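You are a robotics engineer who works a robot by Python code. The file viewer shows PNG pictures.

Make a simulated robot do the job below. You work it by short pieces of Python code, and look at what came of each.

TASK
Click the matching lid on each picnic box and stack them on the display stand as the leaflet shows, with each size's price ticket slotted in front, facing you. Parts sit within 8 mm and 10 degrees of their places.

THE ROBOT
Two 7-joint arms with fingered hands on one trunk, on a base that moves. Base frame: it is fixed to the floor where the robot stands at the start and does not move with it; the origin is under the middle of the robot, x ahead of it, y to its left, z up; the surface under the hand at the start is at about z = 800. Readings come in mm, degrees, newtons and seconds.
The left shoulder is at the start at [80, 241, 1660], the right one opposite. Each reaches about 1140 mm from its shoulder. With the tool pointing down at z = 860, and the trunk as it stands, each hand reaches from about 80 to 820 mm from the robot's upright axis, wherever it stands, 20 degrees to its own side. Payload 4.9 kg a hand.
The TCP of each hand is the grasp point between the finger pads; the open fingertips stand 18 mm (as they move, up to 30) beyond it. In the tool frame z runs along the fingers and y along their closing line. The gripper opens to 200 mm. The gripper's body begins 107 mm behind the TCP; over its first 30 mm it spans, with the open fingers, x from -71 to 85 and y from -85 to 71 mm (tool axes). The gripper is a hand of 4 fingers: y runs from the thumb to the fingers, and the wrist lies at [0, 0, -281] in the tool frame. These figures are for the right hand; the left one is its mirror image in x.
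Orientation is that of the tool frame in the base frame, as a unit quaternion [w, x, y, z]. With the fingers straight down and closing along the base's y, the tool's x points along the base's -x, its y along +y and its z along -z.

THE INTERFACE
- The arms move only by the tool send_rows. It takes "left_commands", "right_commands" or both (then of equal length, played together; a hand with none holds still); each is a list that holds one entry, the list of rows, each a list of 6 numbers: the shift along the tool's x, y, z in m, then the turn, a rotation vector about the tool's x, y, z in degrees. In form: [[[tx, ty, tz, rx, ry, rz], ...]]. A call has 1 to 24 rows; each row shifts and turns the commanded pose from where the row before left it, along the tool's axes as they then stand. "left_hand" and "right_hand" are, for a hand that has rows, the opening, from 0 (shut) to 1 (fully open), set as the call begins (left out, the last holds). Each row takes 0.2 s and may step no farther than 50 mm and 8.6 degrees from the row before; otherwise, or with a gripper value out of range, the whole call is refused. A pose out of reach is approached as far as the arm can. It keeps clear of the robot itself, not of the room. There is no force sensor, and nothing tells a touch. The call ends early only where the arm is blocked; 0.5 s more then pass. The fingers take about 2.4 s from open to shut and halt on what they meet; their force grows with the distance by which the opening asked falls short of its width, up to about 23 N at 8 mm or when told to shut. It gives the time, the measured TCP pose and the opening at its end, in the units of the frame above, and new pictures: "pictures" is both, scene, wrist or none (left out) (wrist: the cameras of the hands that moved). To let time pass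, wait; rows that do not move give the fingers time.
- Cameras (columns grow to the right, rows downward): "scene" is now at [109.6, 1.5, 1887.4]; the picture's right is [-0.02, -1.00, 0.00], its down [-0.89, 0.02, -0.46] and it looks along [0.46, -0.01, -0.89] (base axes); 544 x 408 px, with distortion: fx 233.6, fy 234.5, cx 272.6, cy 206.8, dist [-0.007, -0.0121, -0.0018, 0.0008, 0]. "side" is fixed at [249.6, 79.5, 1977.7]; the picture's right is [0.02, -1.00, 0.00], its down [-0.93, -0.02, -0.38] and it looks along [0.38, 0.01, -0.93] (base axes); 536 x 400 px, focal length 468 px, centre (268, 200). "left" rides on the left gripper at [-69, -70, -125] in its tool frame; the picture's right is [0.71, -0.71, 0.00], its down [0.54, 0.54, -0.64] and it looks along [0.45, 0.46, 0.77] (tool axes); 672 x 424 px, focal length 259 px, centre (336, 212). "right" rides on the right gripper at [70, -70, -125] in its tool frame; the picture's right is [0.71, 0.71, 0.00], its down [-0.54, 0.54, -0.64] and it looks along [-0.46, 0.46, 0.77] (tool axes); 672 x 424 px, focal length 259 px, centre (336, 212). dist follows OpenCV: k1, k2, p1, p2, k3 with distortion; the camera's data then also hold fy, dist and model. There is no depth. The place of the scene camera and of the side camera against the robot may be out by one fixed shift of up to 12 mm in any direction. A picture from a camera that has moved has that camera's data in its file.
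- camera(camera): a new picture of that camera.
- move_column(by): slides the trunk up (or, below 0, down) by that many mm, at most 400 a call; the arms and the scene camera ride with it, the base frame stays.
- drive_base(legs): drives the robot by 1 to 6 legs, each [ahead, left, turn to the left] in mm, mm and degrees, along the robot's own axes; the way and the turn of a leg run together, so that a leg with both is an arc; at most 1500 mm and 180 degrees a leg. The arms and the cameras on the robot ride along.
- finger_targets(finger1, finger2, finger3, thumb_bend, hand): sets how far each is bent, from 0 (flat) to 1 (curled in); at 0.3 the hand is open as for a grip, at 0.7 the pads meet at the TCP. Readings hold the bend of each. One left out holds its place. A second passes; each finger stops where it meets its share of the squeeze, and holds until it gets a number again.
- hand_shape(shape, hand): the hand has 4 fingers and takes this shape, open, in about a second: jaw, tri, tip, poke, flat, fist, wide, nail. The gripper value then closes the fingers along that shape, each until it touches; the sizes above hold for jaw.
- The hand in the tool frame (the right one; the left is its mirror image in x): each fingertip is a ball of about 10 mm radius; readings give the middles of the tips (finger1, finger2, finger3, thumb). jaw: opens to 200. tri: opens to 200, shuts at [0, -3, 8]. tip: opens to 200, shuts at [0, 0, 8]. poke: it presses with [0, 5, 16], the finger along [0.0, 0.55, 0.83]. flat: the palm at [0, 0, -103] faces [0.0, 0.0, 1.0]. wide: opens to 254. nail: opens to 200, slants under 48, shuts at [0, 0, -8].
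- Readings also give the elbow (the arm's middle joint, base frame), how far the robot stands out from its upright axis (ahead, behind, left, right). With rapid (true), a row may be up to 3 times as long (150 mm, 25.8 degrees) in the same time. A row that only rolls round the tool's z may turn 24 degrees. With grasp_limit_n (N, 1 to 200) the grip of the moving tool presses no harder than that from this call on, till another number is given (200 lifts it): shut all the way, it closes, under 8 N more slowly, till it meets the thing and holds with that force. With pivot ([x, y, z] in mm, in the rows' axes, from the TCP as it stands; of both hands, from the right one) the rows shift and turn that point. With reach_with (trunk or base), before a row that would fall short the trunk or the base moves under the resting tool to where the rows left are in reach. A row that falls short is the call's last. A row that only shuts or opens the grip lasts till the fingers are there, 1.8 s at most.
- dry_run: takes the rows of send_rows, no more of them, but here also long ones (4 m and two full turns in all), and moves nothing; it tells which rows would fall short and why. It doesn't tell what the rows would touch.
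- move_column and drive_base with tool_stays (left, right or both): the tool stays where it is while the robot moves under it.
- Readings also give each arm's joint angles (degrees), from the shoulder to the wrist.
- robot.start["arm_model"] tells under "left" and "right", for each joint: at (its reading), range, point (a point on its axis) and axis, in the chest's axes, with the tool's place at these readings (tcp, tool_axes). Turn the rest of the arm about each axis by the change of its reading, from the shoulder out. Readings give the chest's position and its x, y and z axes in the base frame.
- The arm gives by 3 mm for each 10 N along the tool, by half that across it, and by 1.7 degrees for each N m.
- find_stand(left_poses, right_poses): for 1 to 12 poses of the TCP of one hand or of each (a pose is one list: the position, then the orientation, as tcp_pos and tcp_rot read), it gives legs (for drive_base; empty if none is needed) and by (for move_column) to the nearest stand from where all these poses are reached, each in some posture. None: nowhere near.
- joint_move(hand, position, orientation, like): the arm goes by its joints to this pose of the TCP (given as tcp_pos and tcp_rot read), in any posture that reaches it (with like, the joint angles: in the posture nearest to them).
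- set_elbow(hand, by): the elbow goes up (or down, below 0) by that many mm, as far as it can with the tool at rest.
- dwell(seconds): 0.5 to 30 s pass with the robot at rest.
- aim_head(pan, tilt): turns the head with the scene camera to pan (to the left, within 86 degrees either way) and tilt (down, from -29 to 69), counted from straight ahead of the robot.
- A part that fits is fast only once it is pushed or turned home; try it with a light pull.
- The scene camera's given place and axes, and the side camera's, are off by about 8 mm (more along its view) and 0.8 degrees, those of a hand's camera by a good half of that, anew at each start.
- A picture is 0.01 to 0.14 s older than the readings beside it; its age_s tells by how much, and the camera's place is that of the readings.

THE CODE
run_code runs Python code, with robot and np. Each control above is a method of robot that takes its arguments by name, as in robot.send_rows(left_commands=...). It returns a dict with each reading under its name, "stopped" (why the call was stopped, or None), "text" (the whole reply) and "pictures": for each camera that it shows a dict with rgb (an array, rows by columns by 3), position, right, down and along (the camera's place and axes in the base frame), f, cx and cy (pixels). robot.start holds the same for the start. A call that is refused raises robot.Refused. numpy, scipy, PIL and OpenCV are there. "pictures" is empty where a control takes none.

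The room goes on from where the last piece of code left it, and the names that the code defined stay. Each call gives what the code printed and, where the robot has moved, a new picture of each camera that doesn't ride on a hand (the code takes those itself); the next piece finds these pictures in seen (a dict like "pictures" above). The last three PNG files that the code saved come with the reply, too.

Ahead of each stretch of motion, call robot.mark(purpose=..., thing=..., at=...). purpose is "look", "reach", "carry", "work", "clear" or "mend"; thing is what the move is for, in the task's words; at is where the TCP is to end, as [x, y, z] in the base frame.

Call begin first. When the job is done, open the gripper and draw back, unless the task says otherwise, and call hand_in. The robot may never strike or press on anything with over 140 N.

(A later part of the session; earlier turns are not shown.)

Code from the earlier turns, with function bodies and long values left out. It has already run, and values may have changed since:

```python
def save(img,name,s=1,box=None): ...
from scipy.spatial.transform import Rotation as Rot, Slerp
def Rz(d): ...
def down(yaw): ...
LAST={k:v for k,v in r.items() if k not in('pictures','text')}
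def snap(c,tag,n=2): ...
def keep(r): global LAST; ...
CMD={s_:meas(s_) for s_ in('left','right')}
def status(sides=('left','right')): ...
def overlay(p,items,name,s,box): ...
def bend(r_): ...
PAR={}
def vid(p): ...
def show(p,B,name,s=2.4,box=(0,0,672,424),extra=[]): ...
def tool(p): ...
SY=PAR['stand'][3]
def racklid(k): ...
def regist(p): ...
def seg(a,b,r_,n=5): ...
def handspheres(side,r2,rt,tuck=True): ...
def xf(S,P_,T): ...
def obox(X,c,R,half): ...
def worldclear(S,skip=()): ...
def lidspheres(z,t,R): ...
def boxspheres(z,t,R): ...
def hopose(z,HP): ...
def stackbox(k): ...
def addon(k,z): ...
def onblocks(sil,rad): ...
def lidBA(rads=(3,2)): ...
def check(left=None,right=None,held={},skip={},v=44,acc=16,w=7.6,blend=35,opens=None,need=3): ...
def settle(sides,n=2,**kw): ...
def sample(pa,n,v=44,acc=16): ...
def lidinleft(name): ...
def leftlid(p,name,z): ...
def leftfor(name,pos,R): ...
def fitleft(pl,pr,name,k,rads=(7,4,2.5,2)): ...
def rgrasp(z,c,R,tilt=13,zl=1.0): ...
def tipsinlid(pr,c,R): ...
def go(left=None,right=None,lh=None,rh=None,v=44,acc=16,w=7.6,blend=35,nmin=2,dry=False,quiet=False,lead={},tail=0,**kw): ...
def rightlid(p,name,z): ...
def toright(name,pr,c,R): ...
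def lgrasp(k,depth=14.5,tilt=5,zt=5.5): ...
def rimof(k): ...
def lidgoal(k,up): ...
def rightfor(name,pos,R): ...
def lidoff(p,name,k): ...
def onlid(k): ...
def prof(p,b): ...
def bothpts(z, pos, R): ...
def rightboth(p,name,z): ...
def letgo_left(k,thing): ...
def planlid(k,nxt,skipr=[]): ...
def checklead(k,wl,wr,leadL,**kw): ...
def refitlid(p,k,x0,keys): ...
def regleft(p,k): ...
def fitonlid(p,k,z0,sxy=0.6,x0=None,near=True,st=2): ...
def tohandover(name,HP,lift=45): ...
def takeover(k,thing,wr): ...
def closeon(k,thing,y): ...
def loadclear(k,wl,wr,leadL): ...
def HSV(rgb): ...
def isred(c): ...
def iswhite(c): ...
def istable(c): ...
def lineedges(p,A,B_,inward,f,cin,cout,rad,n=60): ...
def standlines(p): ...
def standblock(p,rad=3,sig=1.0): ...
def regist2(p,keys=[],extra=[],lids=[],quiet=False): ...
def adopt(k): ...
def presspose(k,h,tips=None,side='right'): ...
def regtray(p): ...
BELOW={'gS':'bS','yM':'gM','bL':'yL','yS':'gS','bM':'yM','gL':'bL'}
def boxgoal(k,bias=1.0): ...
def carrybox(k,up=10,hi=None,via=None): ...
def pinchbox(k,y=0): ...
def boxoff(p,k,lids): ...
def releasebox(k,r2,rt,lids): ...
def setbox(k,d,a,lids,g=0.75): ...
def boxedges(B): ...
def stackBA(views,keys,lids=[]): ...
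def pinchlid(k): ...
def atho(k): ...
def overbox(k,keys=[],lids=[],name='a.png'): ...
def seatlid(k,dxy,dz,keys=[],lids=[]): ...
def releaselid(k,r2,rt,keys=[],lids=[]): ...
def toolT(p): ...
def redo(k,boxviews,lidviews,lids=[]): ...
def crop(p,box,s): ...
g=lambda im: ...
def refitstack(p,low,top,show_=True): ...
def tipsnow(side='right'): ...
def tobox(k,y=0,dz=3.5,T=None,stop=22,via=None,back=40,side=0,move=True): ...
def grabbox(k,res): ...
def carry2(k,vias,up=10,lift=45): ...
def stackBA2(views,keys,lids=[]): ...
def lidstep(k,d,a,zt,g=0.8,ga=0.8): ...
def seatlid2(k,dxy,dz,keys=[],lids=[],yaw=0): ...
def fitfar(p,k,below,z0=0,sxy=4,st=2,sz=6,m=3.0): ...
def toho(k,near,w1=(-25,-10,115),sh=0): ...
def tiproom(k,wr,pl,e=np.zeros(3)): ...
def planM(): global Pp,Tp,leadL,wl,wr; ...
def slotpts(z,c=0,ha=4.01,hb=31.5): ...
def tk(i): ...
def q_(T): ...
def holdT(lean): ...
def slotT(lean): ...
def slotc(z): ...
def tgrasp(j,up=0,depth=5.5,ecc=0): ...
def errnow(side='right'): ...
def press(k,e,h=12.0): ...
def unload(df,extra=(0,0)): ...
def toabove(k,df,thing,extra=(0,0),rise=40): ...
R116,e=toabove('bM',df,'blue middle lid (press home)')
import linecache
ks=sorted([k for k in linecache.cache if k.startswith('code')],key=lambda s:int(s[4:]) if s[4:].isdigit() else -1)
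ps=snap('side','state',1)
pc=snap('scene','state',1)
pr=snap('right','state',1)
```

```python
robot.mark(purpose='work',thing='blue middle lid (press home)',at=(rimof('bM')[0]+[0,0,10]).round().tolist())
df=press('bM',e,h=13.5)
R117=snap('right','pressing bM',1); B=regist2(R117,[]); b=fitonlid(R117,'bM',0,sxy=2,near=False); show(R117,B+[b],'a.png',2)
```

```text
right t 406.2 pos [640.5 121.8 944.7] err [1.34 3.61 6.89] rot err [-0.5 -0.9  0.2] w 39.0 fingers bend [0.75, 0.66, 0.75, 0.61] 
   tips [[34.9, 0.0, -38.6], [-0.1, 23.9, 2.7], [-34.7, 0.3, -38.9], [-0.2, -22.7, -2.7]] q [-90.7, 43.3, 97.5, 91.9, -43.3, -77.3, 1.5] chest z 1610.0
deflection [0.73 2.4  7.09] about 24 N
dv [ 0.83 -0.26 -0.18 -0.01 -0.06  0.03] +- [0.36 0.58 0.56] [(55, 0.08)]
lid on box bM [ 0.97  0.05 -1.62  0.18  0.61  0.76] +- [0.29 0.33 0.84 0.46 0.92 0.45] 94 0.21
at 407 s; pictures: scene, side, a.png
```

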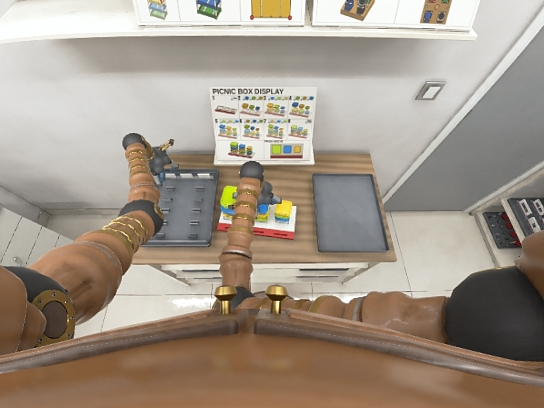

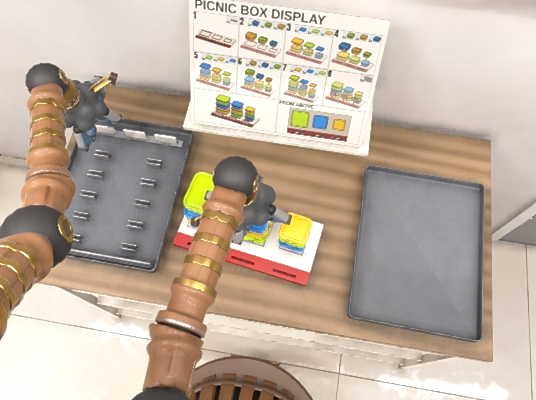

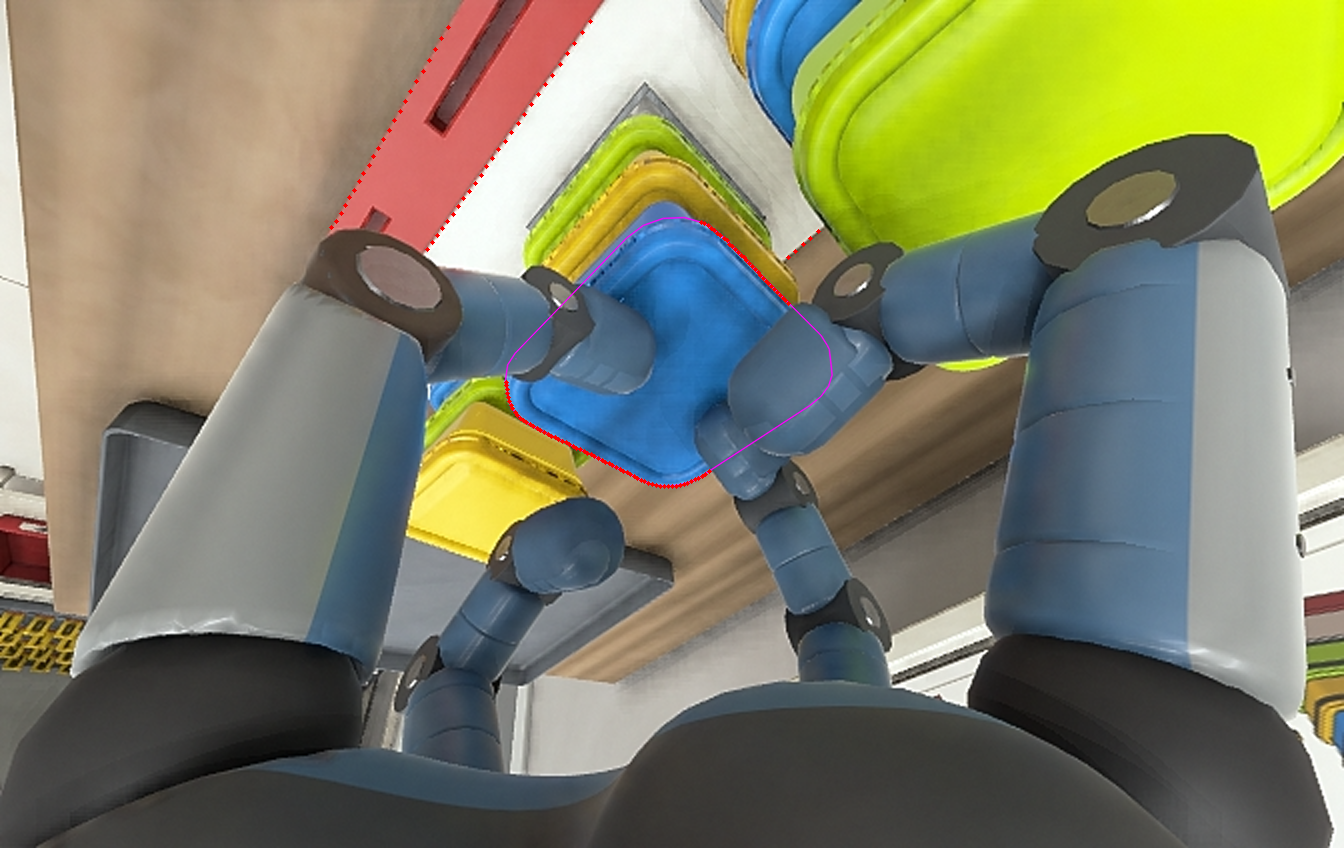

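```python
p0,T0=CMD['right']; e0=errnow()-df
Pb,Tb=presspose('bM',13.5)
print('by current tips',Pb-p0)
go(right=[(p0+[0,0,-3],T0)],v=8,acc=5,nmin=1,tail=1)
df=errnow()-e0; print('deflection',df,round(df[2]/0.3))
print(CMD['right'][0], rimof('yS'))
```

```text
by current tips [ 4.69 -0.14 -3.94]
right t 411.2 pos [639.4 121.7 945.3] err [ 0.24  3.51 10.49] rot err [-0.4  -0.84  0.2 ] w 37.9 fingers bend [0.75, 0.64, 0.75, 0.61] 
   tips [[34.9, 0.0, -38.6], [-0.6, 26.7, 3.6], [-34.7, 0.3, -38.9], [0.0, -19.4, -3.7]] q [-90.6, 43.3, 97.5, 91.7, -43.3, -77.3, 1.5] chest z 1610.2
deflection [-0.37  2.3  10.69] 36
[639.16 118.19 934.81] (array([610.97,  13.19, 921.35]), np.float64(-18.617597337728256))
at 411 s; pictures: scene, side
```

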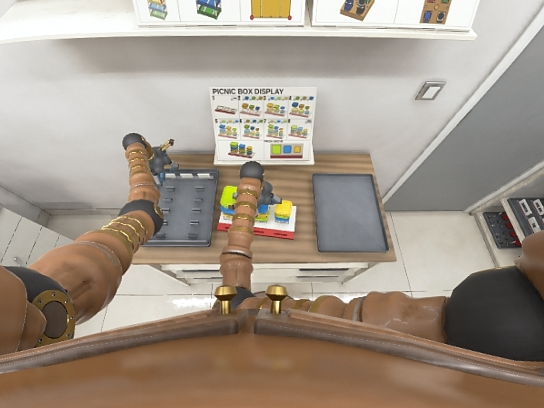

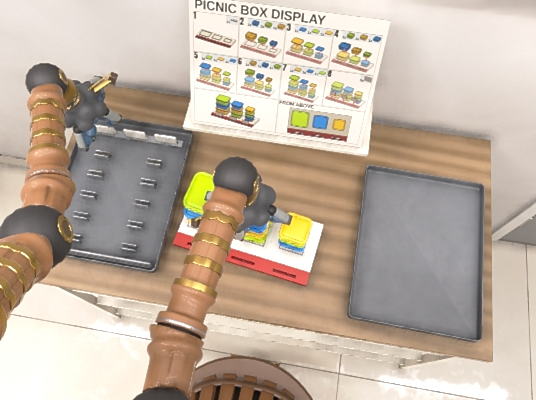

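```python
def toabove(k,df,thing,extra=(0,0),rise=40,tp=[(0,32,8),(0,-26,2)]):
    ld,p1,T0=unload(df,extra); c,yaw=rimof(k)
    Pm,Tm=presspose(k,-9,tp); off=np.array([-1.5,-0.8,0])
    wr=[(p1+[0,0,rise],T0),(Pm+off+[0,0,20],Tm),(Pm+off,Tm)]
    robot.mark(purpose='work',thing=thing,at=(c+[0,0,12]).round().tolist())
    go(right=wr,blend=8,acc=12,lead={'right':ld},tail=1)
    p=snap('right','over lid '+k,1); refitstack(p,[BELOW[k]],k); _=tipsinlid(p,rimof(k)[0],Rz(SY-90)); e=tool(p)[0]-CMD['right'][0]; print('tool-cmd',e); return p,e
R118,e=toabove('yS',df,'yellow small lid (press home)',rise=42,tp=[(0,30,8),(0,-21,0)]); b=fitonlid(R118,'bM',0,sxy=3)
```

```text
right t 414.5 pos [607.7  16.4 946.8] err [ 3.03  2.39 -0.8 ] rot err [-0.14 -0.19  0.08] w 43.6 fingers bend [0.75, 0.61, 0.75, 0.61] 
   tips [[34.9, 0.0, -38.6], [0.3, 32.9, 7.4], [-34.7, 0.3, -38.9], [0.4, -25.8, 1.3]] q [-92.6, 38.6, 104.8, 102.3, -35.8, -81.4, -7.7] chest z 1610.3
dv [ 0.44 -0.62  0.45 -0.06 -0.04  0.01] +- [0.33 0.42 0.5 ] [(58, 0.13), (4, 0.06)]
gS moved [-0.06  0.29 -0.59] +- [0.12 0.11 0.34] 76
gS off its frame by [ 1.49  1.2  36.51 -2.86]
lid on box yS [-0.79 -0.28 -0.26 -0.06 -0.38 -0.72] +- [0.49 0.61 0.89 0.9  0.98 1.07] 65 0.04
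yS off its frame by [-3.43  1.22 72.24 -1.56]
lid in right [-1.76 -2.34 25.6 ] [ 9.16  0.22 -1.47] tips in lid [array([-1.28, 31.94, 23.58]), array([ -2.9 , -26.96,  20.25])]
tool-cmd [ 4.41  1.18 -0.61]
lid on box bM [-4.93 -0.19 -2.39  0.89 -0.22 -0.96] +- [1.93 0.7  2.57 0.36 1.98 1.85] 44 0.31
at 415 s; pictures: scene, side, a.png
```

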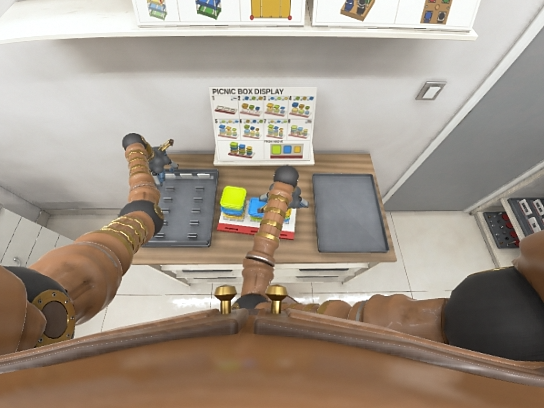

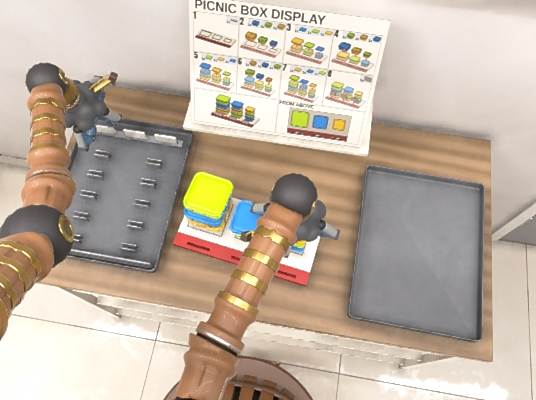

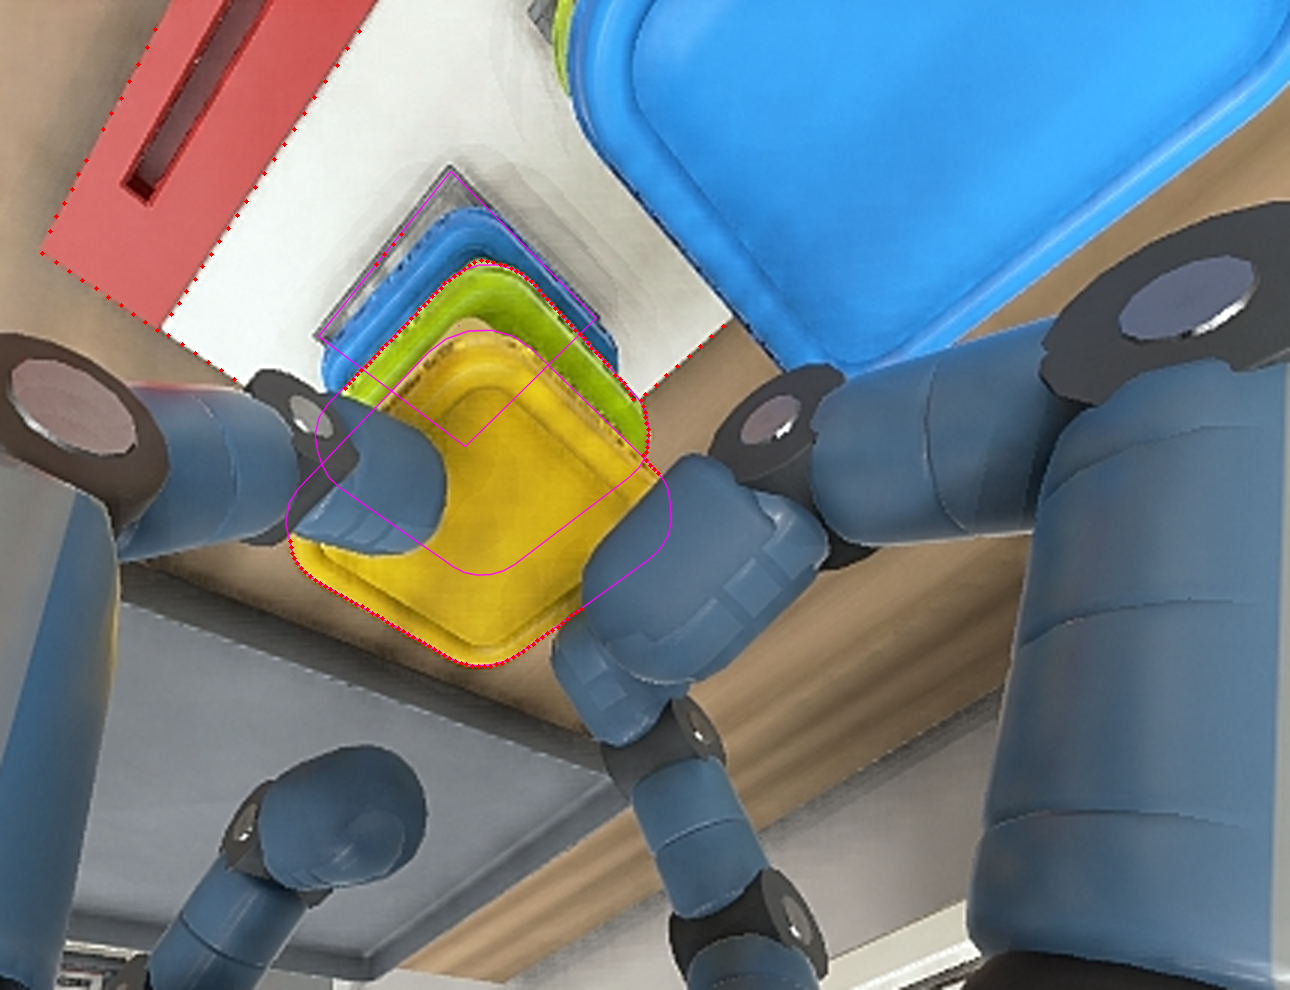

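```python
keep(robot.finger_targets(finger2=bend(24.5),hand='right')); status(['right'])
p=snap('right','over lid yS',1); PAR[vid(p)][:]=0; B=regist2(p,[]); _=tipsinlid(p,rimof('yS')[0],Rz(SY-90)); e=tool(p)[0]-CMD['right'][0]; print('tool-cmd',e)
print(presspose('yS',0)[0]-CMD['right'][0])
```

```text
right t 415.8 pos [607.6  16.5 947.1] err [ 2.93  2.49 -0.5 ] rot err [-0.16 -0.35  0.08] w 44.5 fingers bend [0.75, 0.64, 0.75, 0.61] 
   tips [[34.9, 0.0, -38.6], [-0.2, 25.3, 8.6], [-34.7, 0.3, -38.9], [0.6, -26.0, 2.2]] q [-92.7, 38.6, 104.8, 102.3, -35.8, -81.4, -7.7] chest z 1610.2
dv [ 0.43 -0.64  0.49 -0.06 -0.04  0.01] +- [0.34 0.42 0.5 ] [(59, 0.09)]
lid in right [-1.73 -2.27 25.87] [ 9.21  0.22 -1.47] tips in lid [array([-0.93, 24.48, 21.46]), array([ -3.07, -27.15,  19.56])]
tool-cmd [ 4.27  1.2  -0.36]
[ 5.21 -0.99 -6.85]
at 416 s; pictures: scene, side
```

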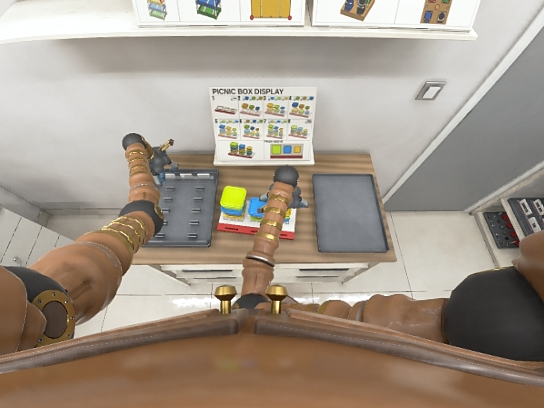

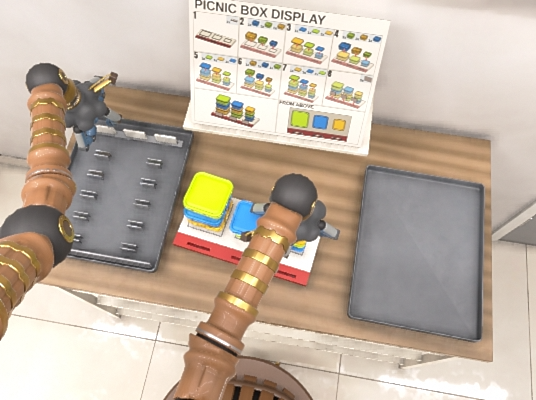

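```python
df=press('yS',e,h=13.0)
R119=snap('right','pressing yS',1); B=regist2(R119,[]); b=fitonlid(R119,'yS',0,sxy=2,near=False); show(R119,B+[b],'a.png',2); print('tool-cmd',tool(R119)[0]-CMD['right'][0])
```

```text
right t 417.3 pos [608.9  14.  934.7] err [2.44 1.94 6.95] rot err [-0.77 -0.82 -0.12] w 41.1 fingers bend [0.75, 0.7, 0.75, 0.58] 
   tips [[34.9, 0.0, -38.6], [0.4, 17.3, 2.0], [-34.7, 0.3, -38.9], [0.1, -26.8, -4.9]] q [-90.7, 38.0, 103.9, 99.7, -36.0, -81.1, -7.3] chest z 1611.0
deflection [-0.49 -0.55  7.45] about 25 N
dv [ 1.46 -0.79  0.02 -0.06 -0.1   0.04] +- [0.33 0.42 0.48] [(58, 0.11)]
lid on box yS [-0.44  0.04 -2.87  0.17  0.69 -0.92] +- [0.39 0.56 1.36 0.82 1.74 0.74] 58 0.04
tool-cmd [4.33 1.29 6.94]
at 418 s; pictures: scene, side, a.png
```

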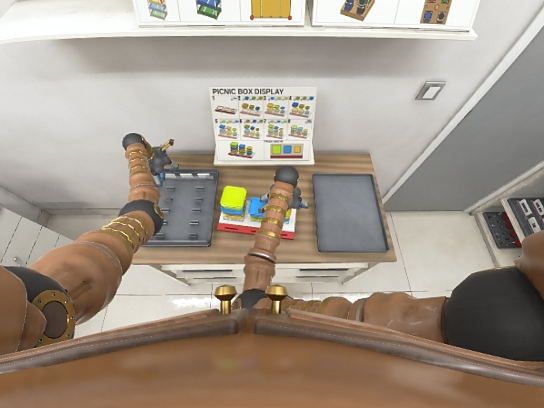

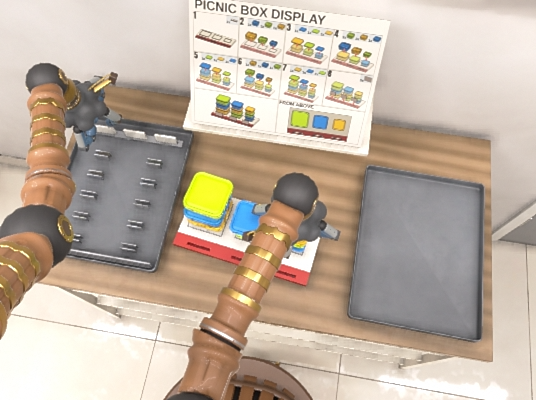

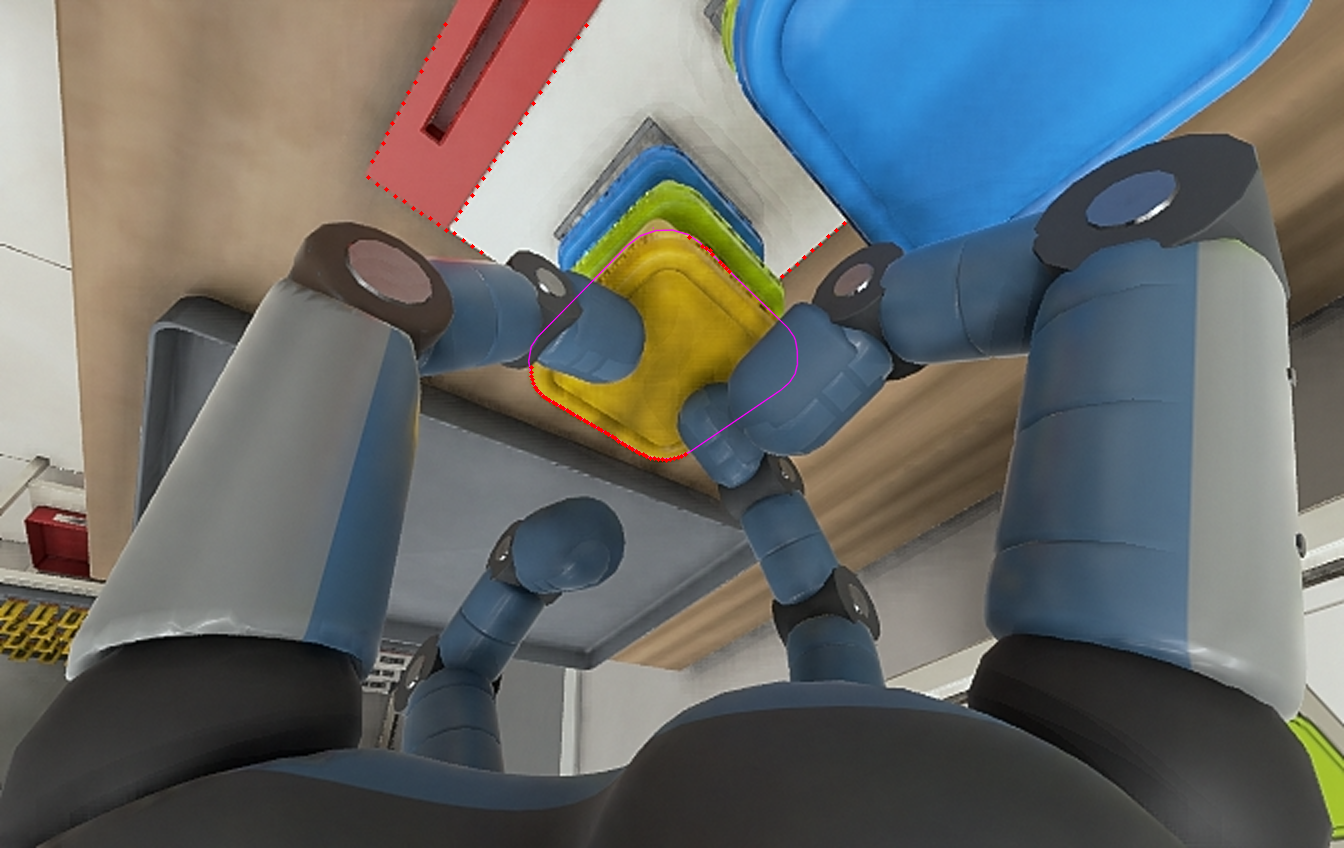

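```python
_=tipsinlid(R119,rimof('yS')[0],Rz(SY-90))
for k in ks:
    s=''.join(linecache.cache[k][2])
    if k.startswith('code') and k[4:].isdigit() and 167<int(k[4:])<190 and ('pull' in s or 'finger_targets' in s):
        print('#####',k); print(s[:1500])
```

```text
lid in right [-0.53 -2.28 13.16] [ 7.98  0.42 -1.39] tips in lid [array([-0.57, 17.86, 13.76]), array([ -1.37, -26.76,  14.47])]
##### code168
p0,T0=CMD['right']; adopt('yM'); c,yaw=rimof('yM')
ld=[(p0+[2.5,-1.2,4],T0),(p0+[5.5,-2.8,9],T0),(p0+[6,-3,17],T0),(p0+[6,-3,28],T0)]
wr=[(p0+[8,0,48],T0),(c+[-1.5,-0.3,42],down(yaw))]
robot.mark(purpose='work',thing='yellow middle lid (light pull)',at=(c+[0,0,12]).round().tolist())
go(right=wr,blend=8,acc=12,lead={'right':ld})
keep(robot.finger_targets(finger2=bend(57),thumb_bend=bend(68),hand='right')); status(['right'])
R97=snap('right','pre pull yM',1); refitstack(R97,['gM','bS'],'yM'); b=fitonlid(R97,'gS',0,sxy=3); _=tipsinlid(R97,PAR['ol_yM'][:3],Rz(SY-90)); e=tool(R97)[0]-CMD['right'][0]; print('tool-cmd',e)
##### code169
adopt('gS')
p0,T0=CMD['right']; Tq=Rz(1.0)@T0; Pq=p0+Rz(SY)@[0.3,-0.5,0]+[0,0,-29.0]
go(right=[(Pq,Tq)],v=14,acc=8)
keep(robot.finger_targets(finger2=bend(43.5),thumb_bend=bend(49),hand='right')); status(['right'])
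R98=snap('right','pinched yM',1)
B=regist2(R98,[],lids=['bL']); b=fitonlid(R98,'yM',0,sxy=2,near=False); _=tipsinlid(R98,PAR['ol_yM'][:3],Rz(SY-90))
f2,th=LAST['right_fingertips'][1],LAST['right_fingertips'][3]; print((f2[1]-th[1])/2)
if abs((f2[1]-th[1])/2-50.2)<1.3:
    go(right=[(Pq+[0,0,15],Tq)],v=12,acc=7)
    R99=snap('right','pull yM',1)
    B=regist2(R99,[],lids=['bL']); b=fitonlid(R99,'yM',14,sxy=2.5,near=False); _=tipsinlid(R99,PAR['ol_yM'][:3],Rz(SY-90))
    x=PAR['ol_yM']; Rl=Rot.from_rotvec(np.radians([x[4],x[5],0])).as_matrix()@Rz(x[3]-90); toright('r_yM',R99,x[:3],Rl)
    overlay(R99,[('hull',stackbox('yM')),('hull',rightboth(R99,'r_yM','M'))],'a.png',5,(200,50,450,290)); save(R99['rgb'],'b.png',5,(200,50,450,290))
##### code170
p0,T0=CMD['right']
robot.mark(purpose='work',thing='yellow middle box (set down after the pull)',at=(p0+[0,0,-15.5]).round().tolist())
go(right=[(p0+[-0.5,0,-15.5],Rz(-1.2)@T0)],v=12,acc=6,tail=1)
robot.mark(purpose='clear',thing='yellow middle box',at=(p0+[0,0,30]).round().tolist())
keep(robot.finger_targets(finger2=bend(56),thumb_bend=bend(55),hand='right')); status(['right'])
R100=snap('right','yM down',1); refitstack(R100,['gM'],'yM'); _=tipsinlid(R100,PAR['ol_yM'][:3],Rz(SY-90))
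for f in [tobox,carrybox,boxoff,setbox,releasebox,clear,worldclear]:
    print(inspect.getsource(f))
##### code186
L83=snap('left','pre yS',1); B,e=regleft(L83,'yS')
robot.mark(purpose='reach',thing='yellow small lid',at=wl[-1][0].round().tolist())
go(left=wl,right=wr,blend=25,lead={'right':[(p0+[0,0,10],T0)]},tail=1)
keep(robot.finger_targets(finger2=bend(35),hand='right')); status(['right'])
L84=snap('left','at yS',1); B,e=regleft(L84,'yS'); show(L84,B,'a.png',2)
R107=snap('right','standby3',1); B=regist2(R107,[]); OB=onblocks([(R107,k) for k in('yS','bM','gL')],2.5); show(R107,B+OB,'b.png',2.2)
at 418 s; pictures: none, as the robot has not moved
```

```python
ld,p1,T0=unload(df); c,yaw=rimof('yS')
robot.mark(purpose='work',thing='yellow small lid (light pull)',at=(c+[0,0,12]).round().tolist())
go(right=[(c+[-3.0,-0.8,42],down(yaw))],blend=8,acc=12,lead={'right':ld[:3]})
keep(robot.finger_targets(finger2=bend(50),thumb_bend=bend(63),hand='right')); status(['right'])
R120=snap('right','pre pull yS',1); refitstack(R120,['gS'],'yS'); _=tipsinlid(R120,PAR['ol_yS'][:3],Rz(SY-90)); e=tool(R120)[0]-CMD['right'][0]; print('tool-cmd',e); print(tipsnow())
```

```text
right t 420.8 pos [608.1  13.4 962.8] err [ 0.92  1.28 -0.55] rot err [-0.41 -0.01  0.13] w 44.3 fingers bend [0.75, 0.64, 0.75, 0.61] 
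   tips [[34.9, 0.0, -38.6], [0.3, 25.6, 8.1], [-34.7, 0.3, -38.9], [-0.7, -27.2, 1.0]] q [-83.1, 40.9, 98.5, 98.8, -40.5, -90.7, -10.2] chest z 1609.9
right t 422.1 pos [608.2  13.4 962.7] err [ 1.02  1.28 -0.65] rot err [-0.41 -0.01  0.13] w 69.9 fingers bend [0.75, 0.55, 0.75, 0.48] 
   tips [[34.9, 0.0, -38.6], [-0.8, 47.4, 7.5], [-34.7, 0.3, -38.9], [0.2, -62.0, 7.7]] q [-83.1, 40.9, 98.5, 98.8, -40.5, -90.7, -10.2] chest z 1609.9
dv [ 0.1  -0.18 -0.49 -0.01 -0.    0.02] +- [0.36 0.47 0.53] [(50, 0.21)]
gS moved [-0.12  0.07 -0.18] +- [0.19 0.11 0.39] 53
gS off its frame by [ 1.37  1.28 36.51 -3.04]
lid on box yS [-1.4   0.79 -0.96  0.17 -1.01 -0.12] +- [0.14 0.43 0.66 0.44 1.22 0.96] 101 0.21
yS off its frame by [-4.83  2.01 72.24 -1.39]
lid in right [ 0.54 -0.77 41.05] [ 0.14  0.37 -1.53] tips in lid [array([ 2.41, 48.03, 33.68]), array([ -1.5 , -61.3 ,  33.19])]
tool-cmd [ 2.14  1.11 -1.91]
[[ 36.8   0.  -37.7]
 [  2.2  47.6   9.3]
 [-32.7   0.3 -37.7]
 [  1.2 -61.8   8.3]]
at 422 s; pictures: scene, side, a.png
```

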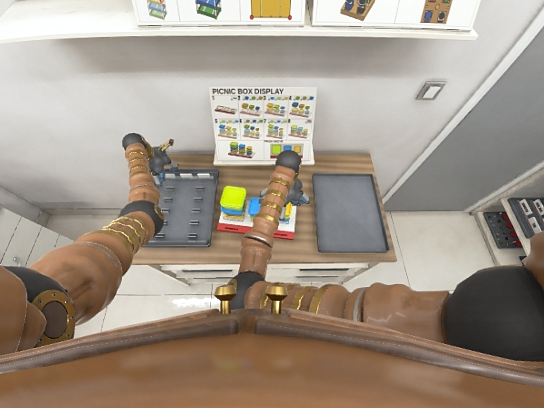

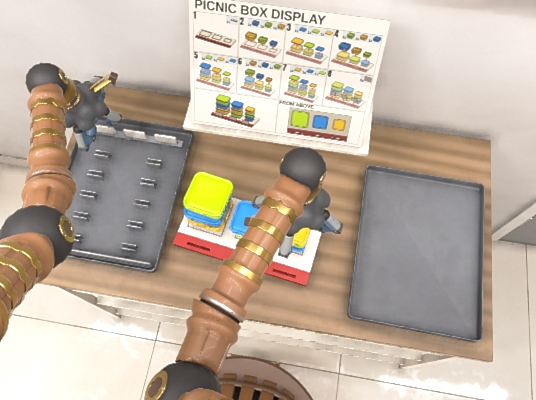

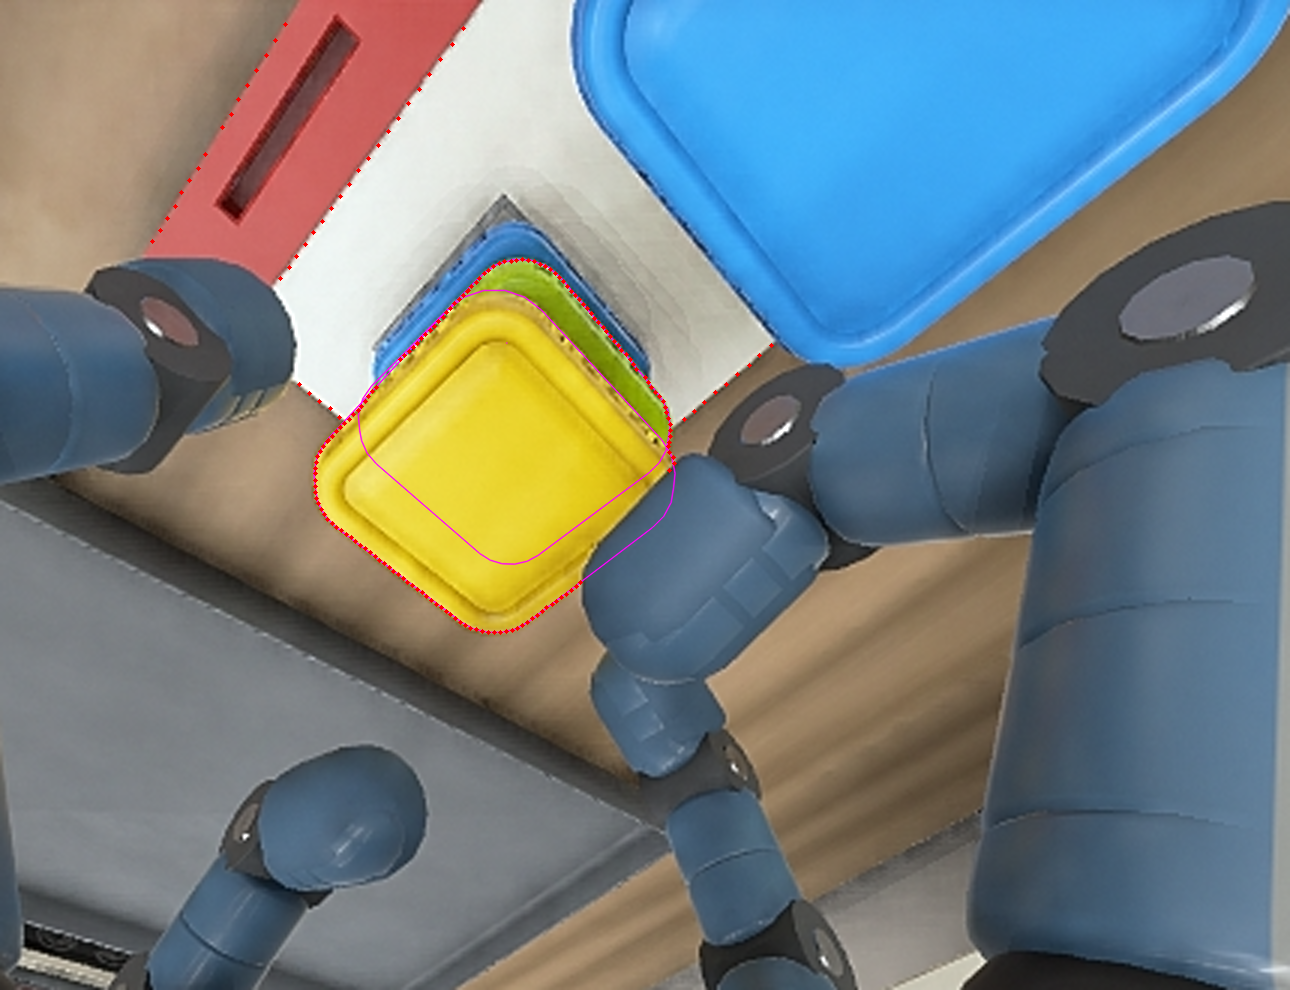

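```python
p0,T0=CMD['right']; Tq=T0; Pq=p0+Rz(SY)@[-0.6,0.4,0]+[0,0,-30.3]
go(right=[(Pq,Tq)],v=14,acc=8)
keep(robot.finger_targets(finger2=bend(35.7),thumb_bend=bend(41.2),hand='right')); status(['right'])
R121=snap('right','pinched yS',1)
B=regist2(R121,[]); b=fitonlid(R121,'yS',0,sxy=2,near=False); _=tipsinlid(R121,PAR['ol_yS'][:3],Rz(SY-90))
f2,th=LAST['right_fingertips'][1],LAST['right_fingertips'][3]; print((f2[1]-th[1])/2)
if abs((f2[1]-th[1])/2-42.4)<1.3:
    go(right=[(Pq+[0,0,14],Tq)],v=12,acc=7)
    R122=snap('right','pull yS',1)
    B=regist2(R122,[]); b=fitonlid(R122,'yS',13,sxy=2.5,near=False); _=tipsinlid(R122,PAR['ol_yS'][:3],Rz(SY-90))
    x=PAR['ol_yS']; Rl=Rot.from_rotvec(np.radians([x[4],x[5],0])).as_matrix()@Rz(x[3]-90); toright('r_yS',R122,x[:3],Rl)
    overlay(R122,[('hull',stackbox('yS')),('hull',rightboth(R122,'r_yS','S'))],'a.png',5,(200,50,450,290)); save(R122['rgb'],'b.png',5,(200,50,450,290))
else: save(R121['rgb'],'b.png',5,(200,50,450,290))
```

```text
right t 423.4 pos [607.   14.7 931.9] err [ 0.27  2.03 -1.15] rot err [-0.41 -0.01  0.13] w 71.6 fingers bend [0.75, 0.54, 0.75, 0.48] 
   tips [[34.9, 0.0, -38.6], [-0.1, 49.4, 8.3], [-34.7, 0.3, -38.9], [-0.6, -63.8, 7.4]] q [-82.9, 39.6, 99.5, 95.3, -39.1, -87.6, -8.8] chest z 1609.9
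right t 424.6 pos [607.1  14.7 931.5] err [ 0.37  2.03 -1.55] rot err [-0.41 -0.01  0.13] w 57.4 fingers bend [0.75, 0.57, 0.75, 0.57] 
   tips [[34.9, 0.0, -38.6], [-0.2, 41.5, 9.8], [-34.7, 0.3, -38.9], [0.2, -43.2, 9.4]] q [-82.9, 39.6, 99.5, 95.2, -39.1, -87.5, -8.8] chest z 1609.9
dv [ 0.31  0.23 -0.45  0.03 -0.03  0.01] +- [0.34 0.46 0.62] [(43, 0.2)]
lid on box yS [-1.46 -0.27 -1.64  0.06 -0.06  1.13] +- [0.12 0.32 0.6  0.28 0.75 0.46] 103 0.03
lid in right [-1.42 -1.72 10.43] [ 0.26  0.27 -1.51] tips in lid [array([-0.09, 43.23,  0.83]), array([ -2.72, -41.43,   0.83])]
42.35
right t 425.6 pos [608.2  14.2 946.8] err [ 1.47  1.53 -0.25] rot err [-0.35 -0.11  0.03] w 57.1 fingers bend [0.75, 0.57, 0.75, 0.57] 
   tips [[34.9, 0.0, -38.6], [-0.2, 41.5, 9.8], [-34.7, 0.3, -38.9], [-0.6, -41.6, 8.0]] q [-83.1, 40.0, 99.0, 96.8, -39.5, -89.0, -9.3] chest z 1609.9
dv [-0.34 -0.01 -0.29  0.    0.03  0.  ] +- [0.35 0.45 0.58] [(49, 0.22)]
lid on box yS [-0.58 -0.91 11.67  0.72  0.77  0.82] +- [0.3  0.98 1.   1.   1.38 1.32] 74 0.02
lid in right [-1.63 -0.34 11.41] [ 0.17  0.32 -1.45] tips in lid [array([-0.38, 41.86,  1.73]), array([ -2.1 , -41.23,   3.28])]
at 426 s; pictures: scene, side, a.png, b.png
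```

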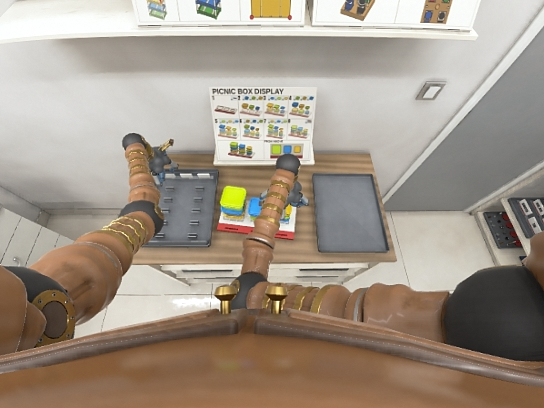

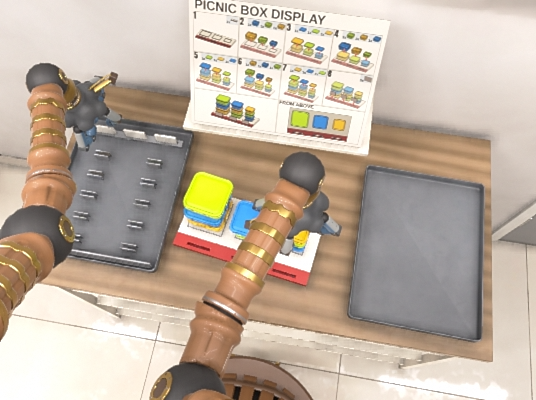

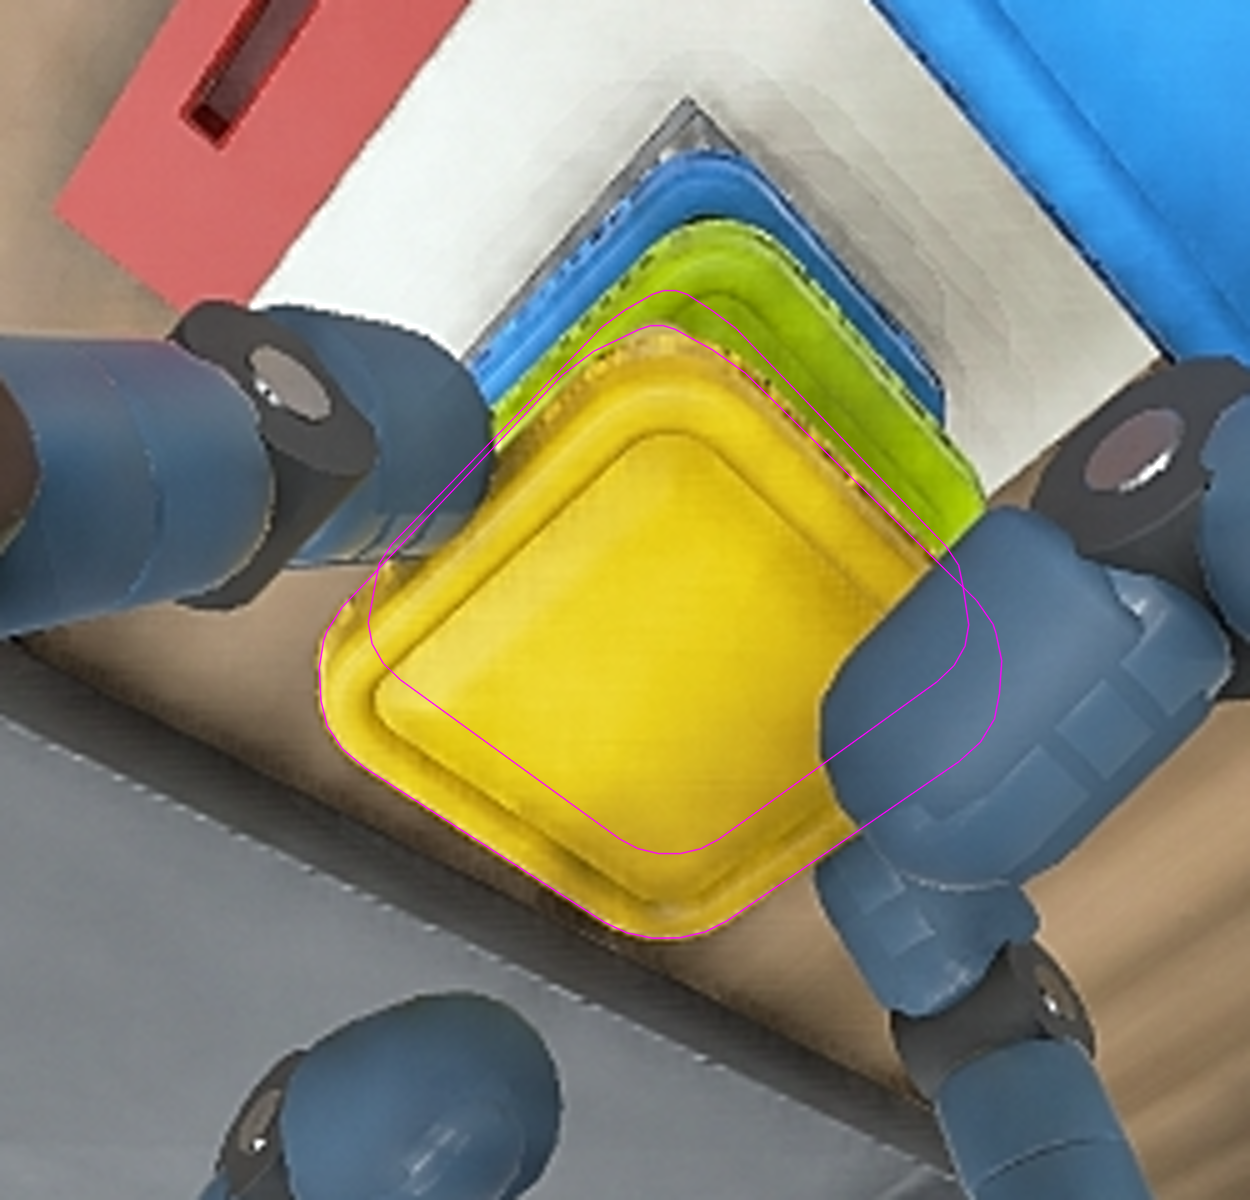

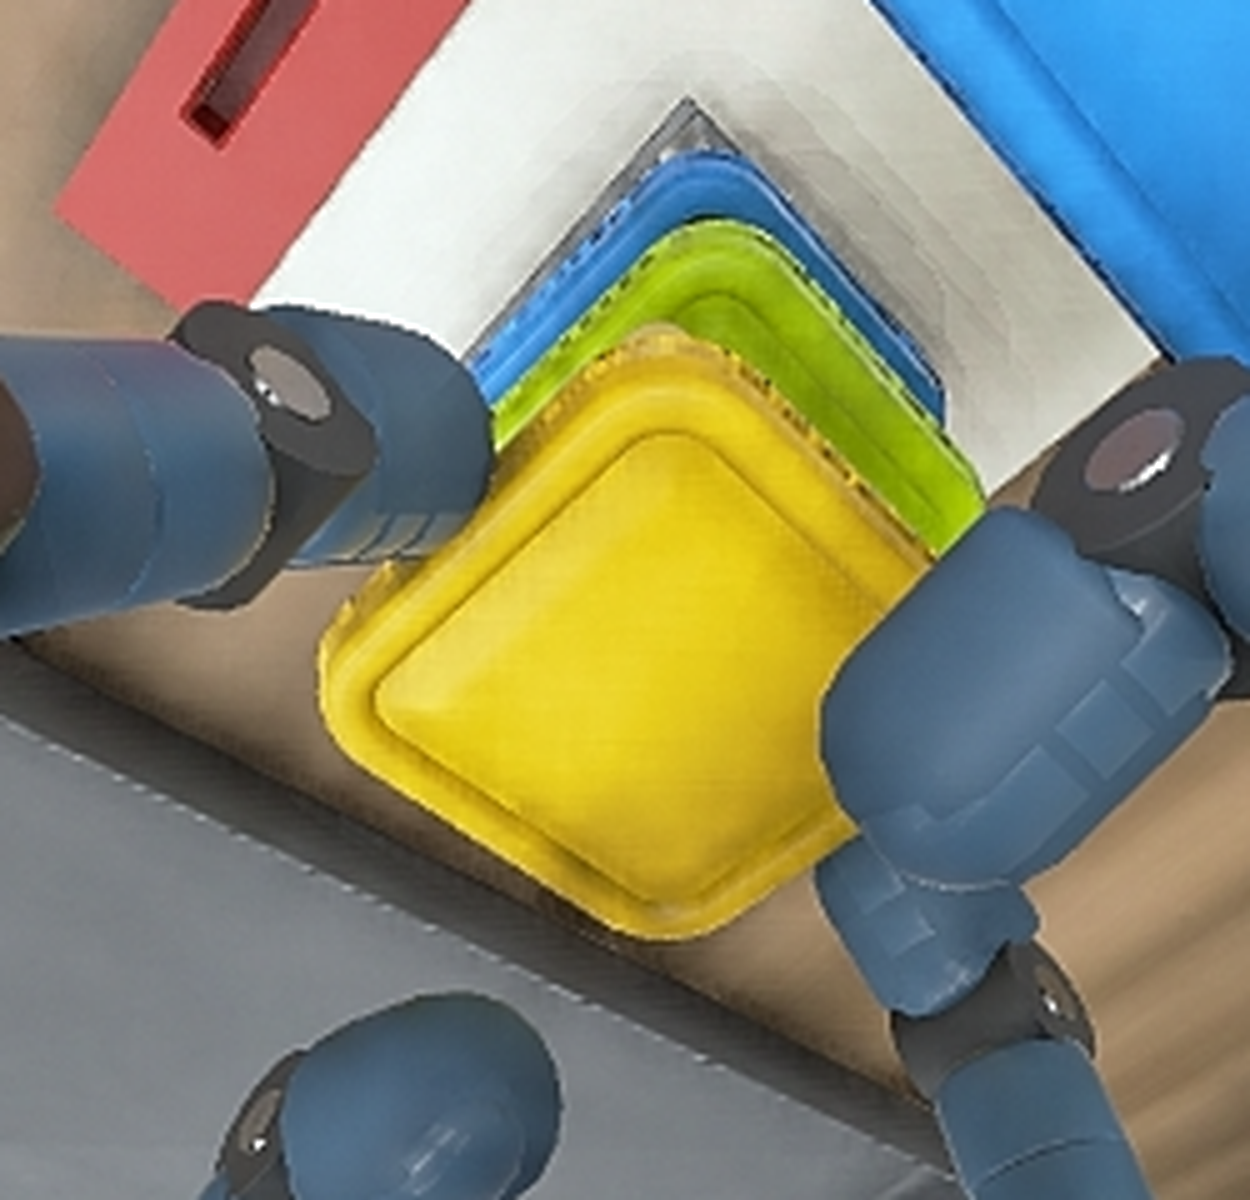

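```python
p0,T0=CMD['right']
robot.mark(purpose='work',thing='yellow small box (set down after the pull)',at=(p0+[5.6,-0.8,-14.5]).round().tolist())
go(right=[(p0+[5.6,-0.8,-4],T0),(p0+[5.6,-0.8,-14.5],T0)],v=12,acc=6,tail=1,blend=3)
robot.mark(purpose='clear',thing='yellow small box',at=(p0+[0,0,30]).round().tolist())
keep(robot.finger_targets(finger2=bend(50),thumb_bend=bend(49),hand='right')); status(['right'])
R123=snap('right','yS down',1); PAR['on_yS'][:2]+=[5.3,-1.2]; refitstack(R123,['gS'],'yS'); _=tipsinlid(R123,PAR['ol_yS'][:3],Rz(SY-90))
```

```text
right t 426.8 pos [612.2  14.2 930.9] err [-0.13  2.33 -1.65] rot err [-0.35 -0.11  0.03] w 57.1 fingers bend [0.75, 0.57, 0.75, 0.57] 
   tips [[34.9, 0.0, -38.6], [-0.2, 41.5, 9.8], [-34.7, 0.3, -38.9], [-0.6, -41.6, 8.0]] q [-82.2, 39.4, 98.8, 94.6, -39.0, -87.4, -8.6] chest z 1609.9
right t 427.8 pos [612.5  13.7 930.6] err [ 0.17  1.83 -1.95] rot err [-0.32  0.05  0.03] w 61.3 fingers bend [0.75, 0.54, 0.75, 0.54] 
   tips [[34.9, 0.0, -38.6], [-0.2, 48.6, 8.8], [-34.7, 0.3, -38.9], [0.6, -49.5, 7.2]] q [-82.2, 39.4, 98.8, 94.5, -39.0, -87.5, -8.6] chest z 1609.9
dv [ 0.32 -0.45  0.01 -0.04 -0.02  0.02] +- [0.34 0.46 0.62] [(41, 0.18)]
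gS moved [0.08 0.58 0.41] +- [0.1  0.1  0.31] 77
gS off its frame by [ 1.45  1.85 36.51 -2.63]
lid on box yS [-2.98  0.83 -2.17  0.11 -0.16 -0.64] +- [0.19 0.51 1.11 0.6  1.23 0.71] 86 0.2
yS off its frame by [-2.51  1.64 72.24 -1.28]
lid in right [-0.49 -2.23 10.18] [ 0.23  0.38 -1.45] tips in lid [array([ 0.98, 50.82,  1.59]), array([ -2.3 , -47.24,   2.78])]
at 428 s; pictures: scene, side, a.png
```

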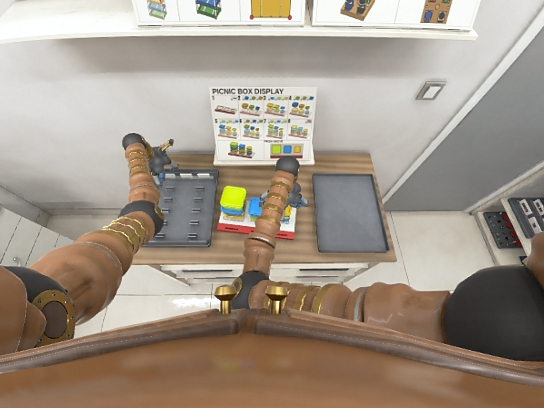

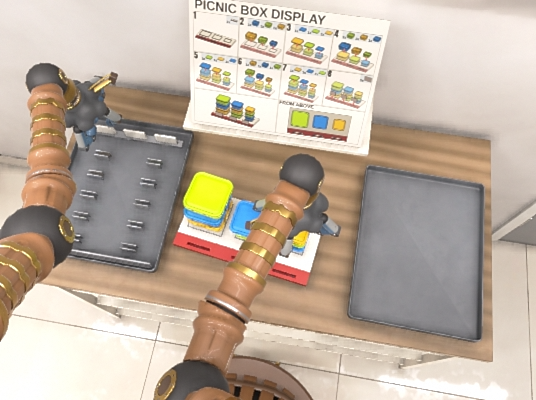

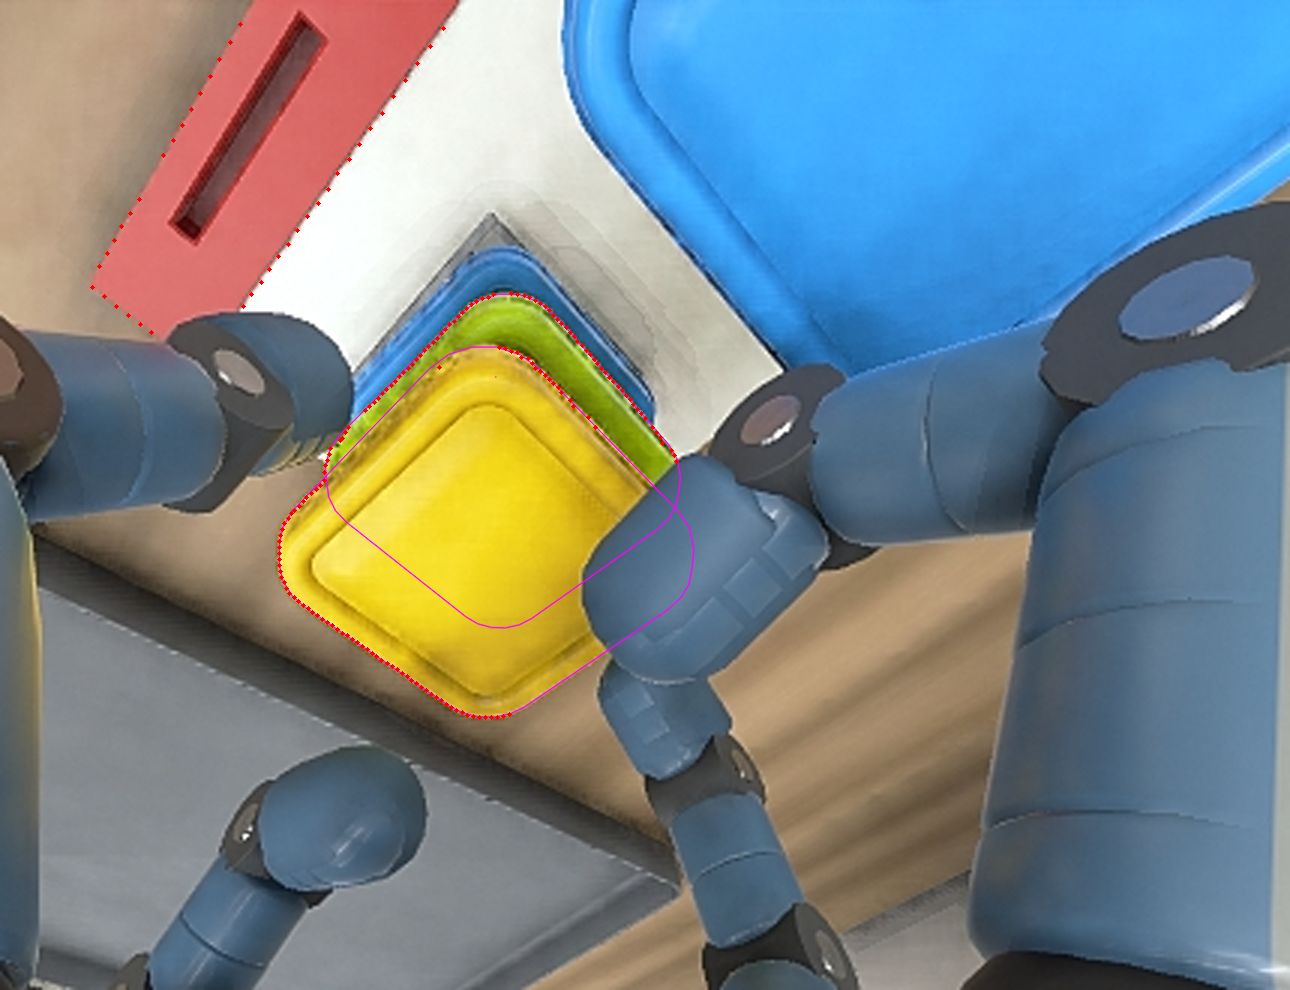

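```python
p0,T0=CMD['right']; c,yaw=rimof('gL')
wr=[(p0+[0,0,52],T0),(c+[-1.5,-0.5,44],down(yaw))]
print(check(right=wr,blend=20,opens={'right':[68,74],'left':[20,24]},skip={'right':('S',),'left':('k1',)}))
go(right=wr,dry=True)
```

```text
9 rows {'right': (18.0, 'stackM', 0.5), 'hands': (221.8, '((85), (57))', 9)}
True
9 rows: in reach
at 428 s; pictures: scene, side
```

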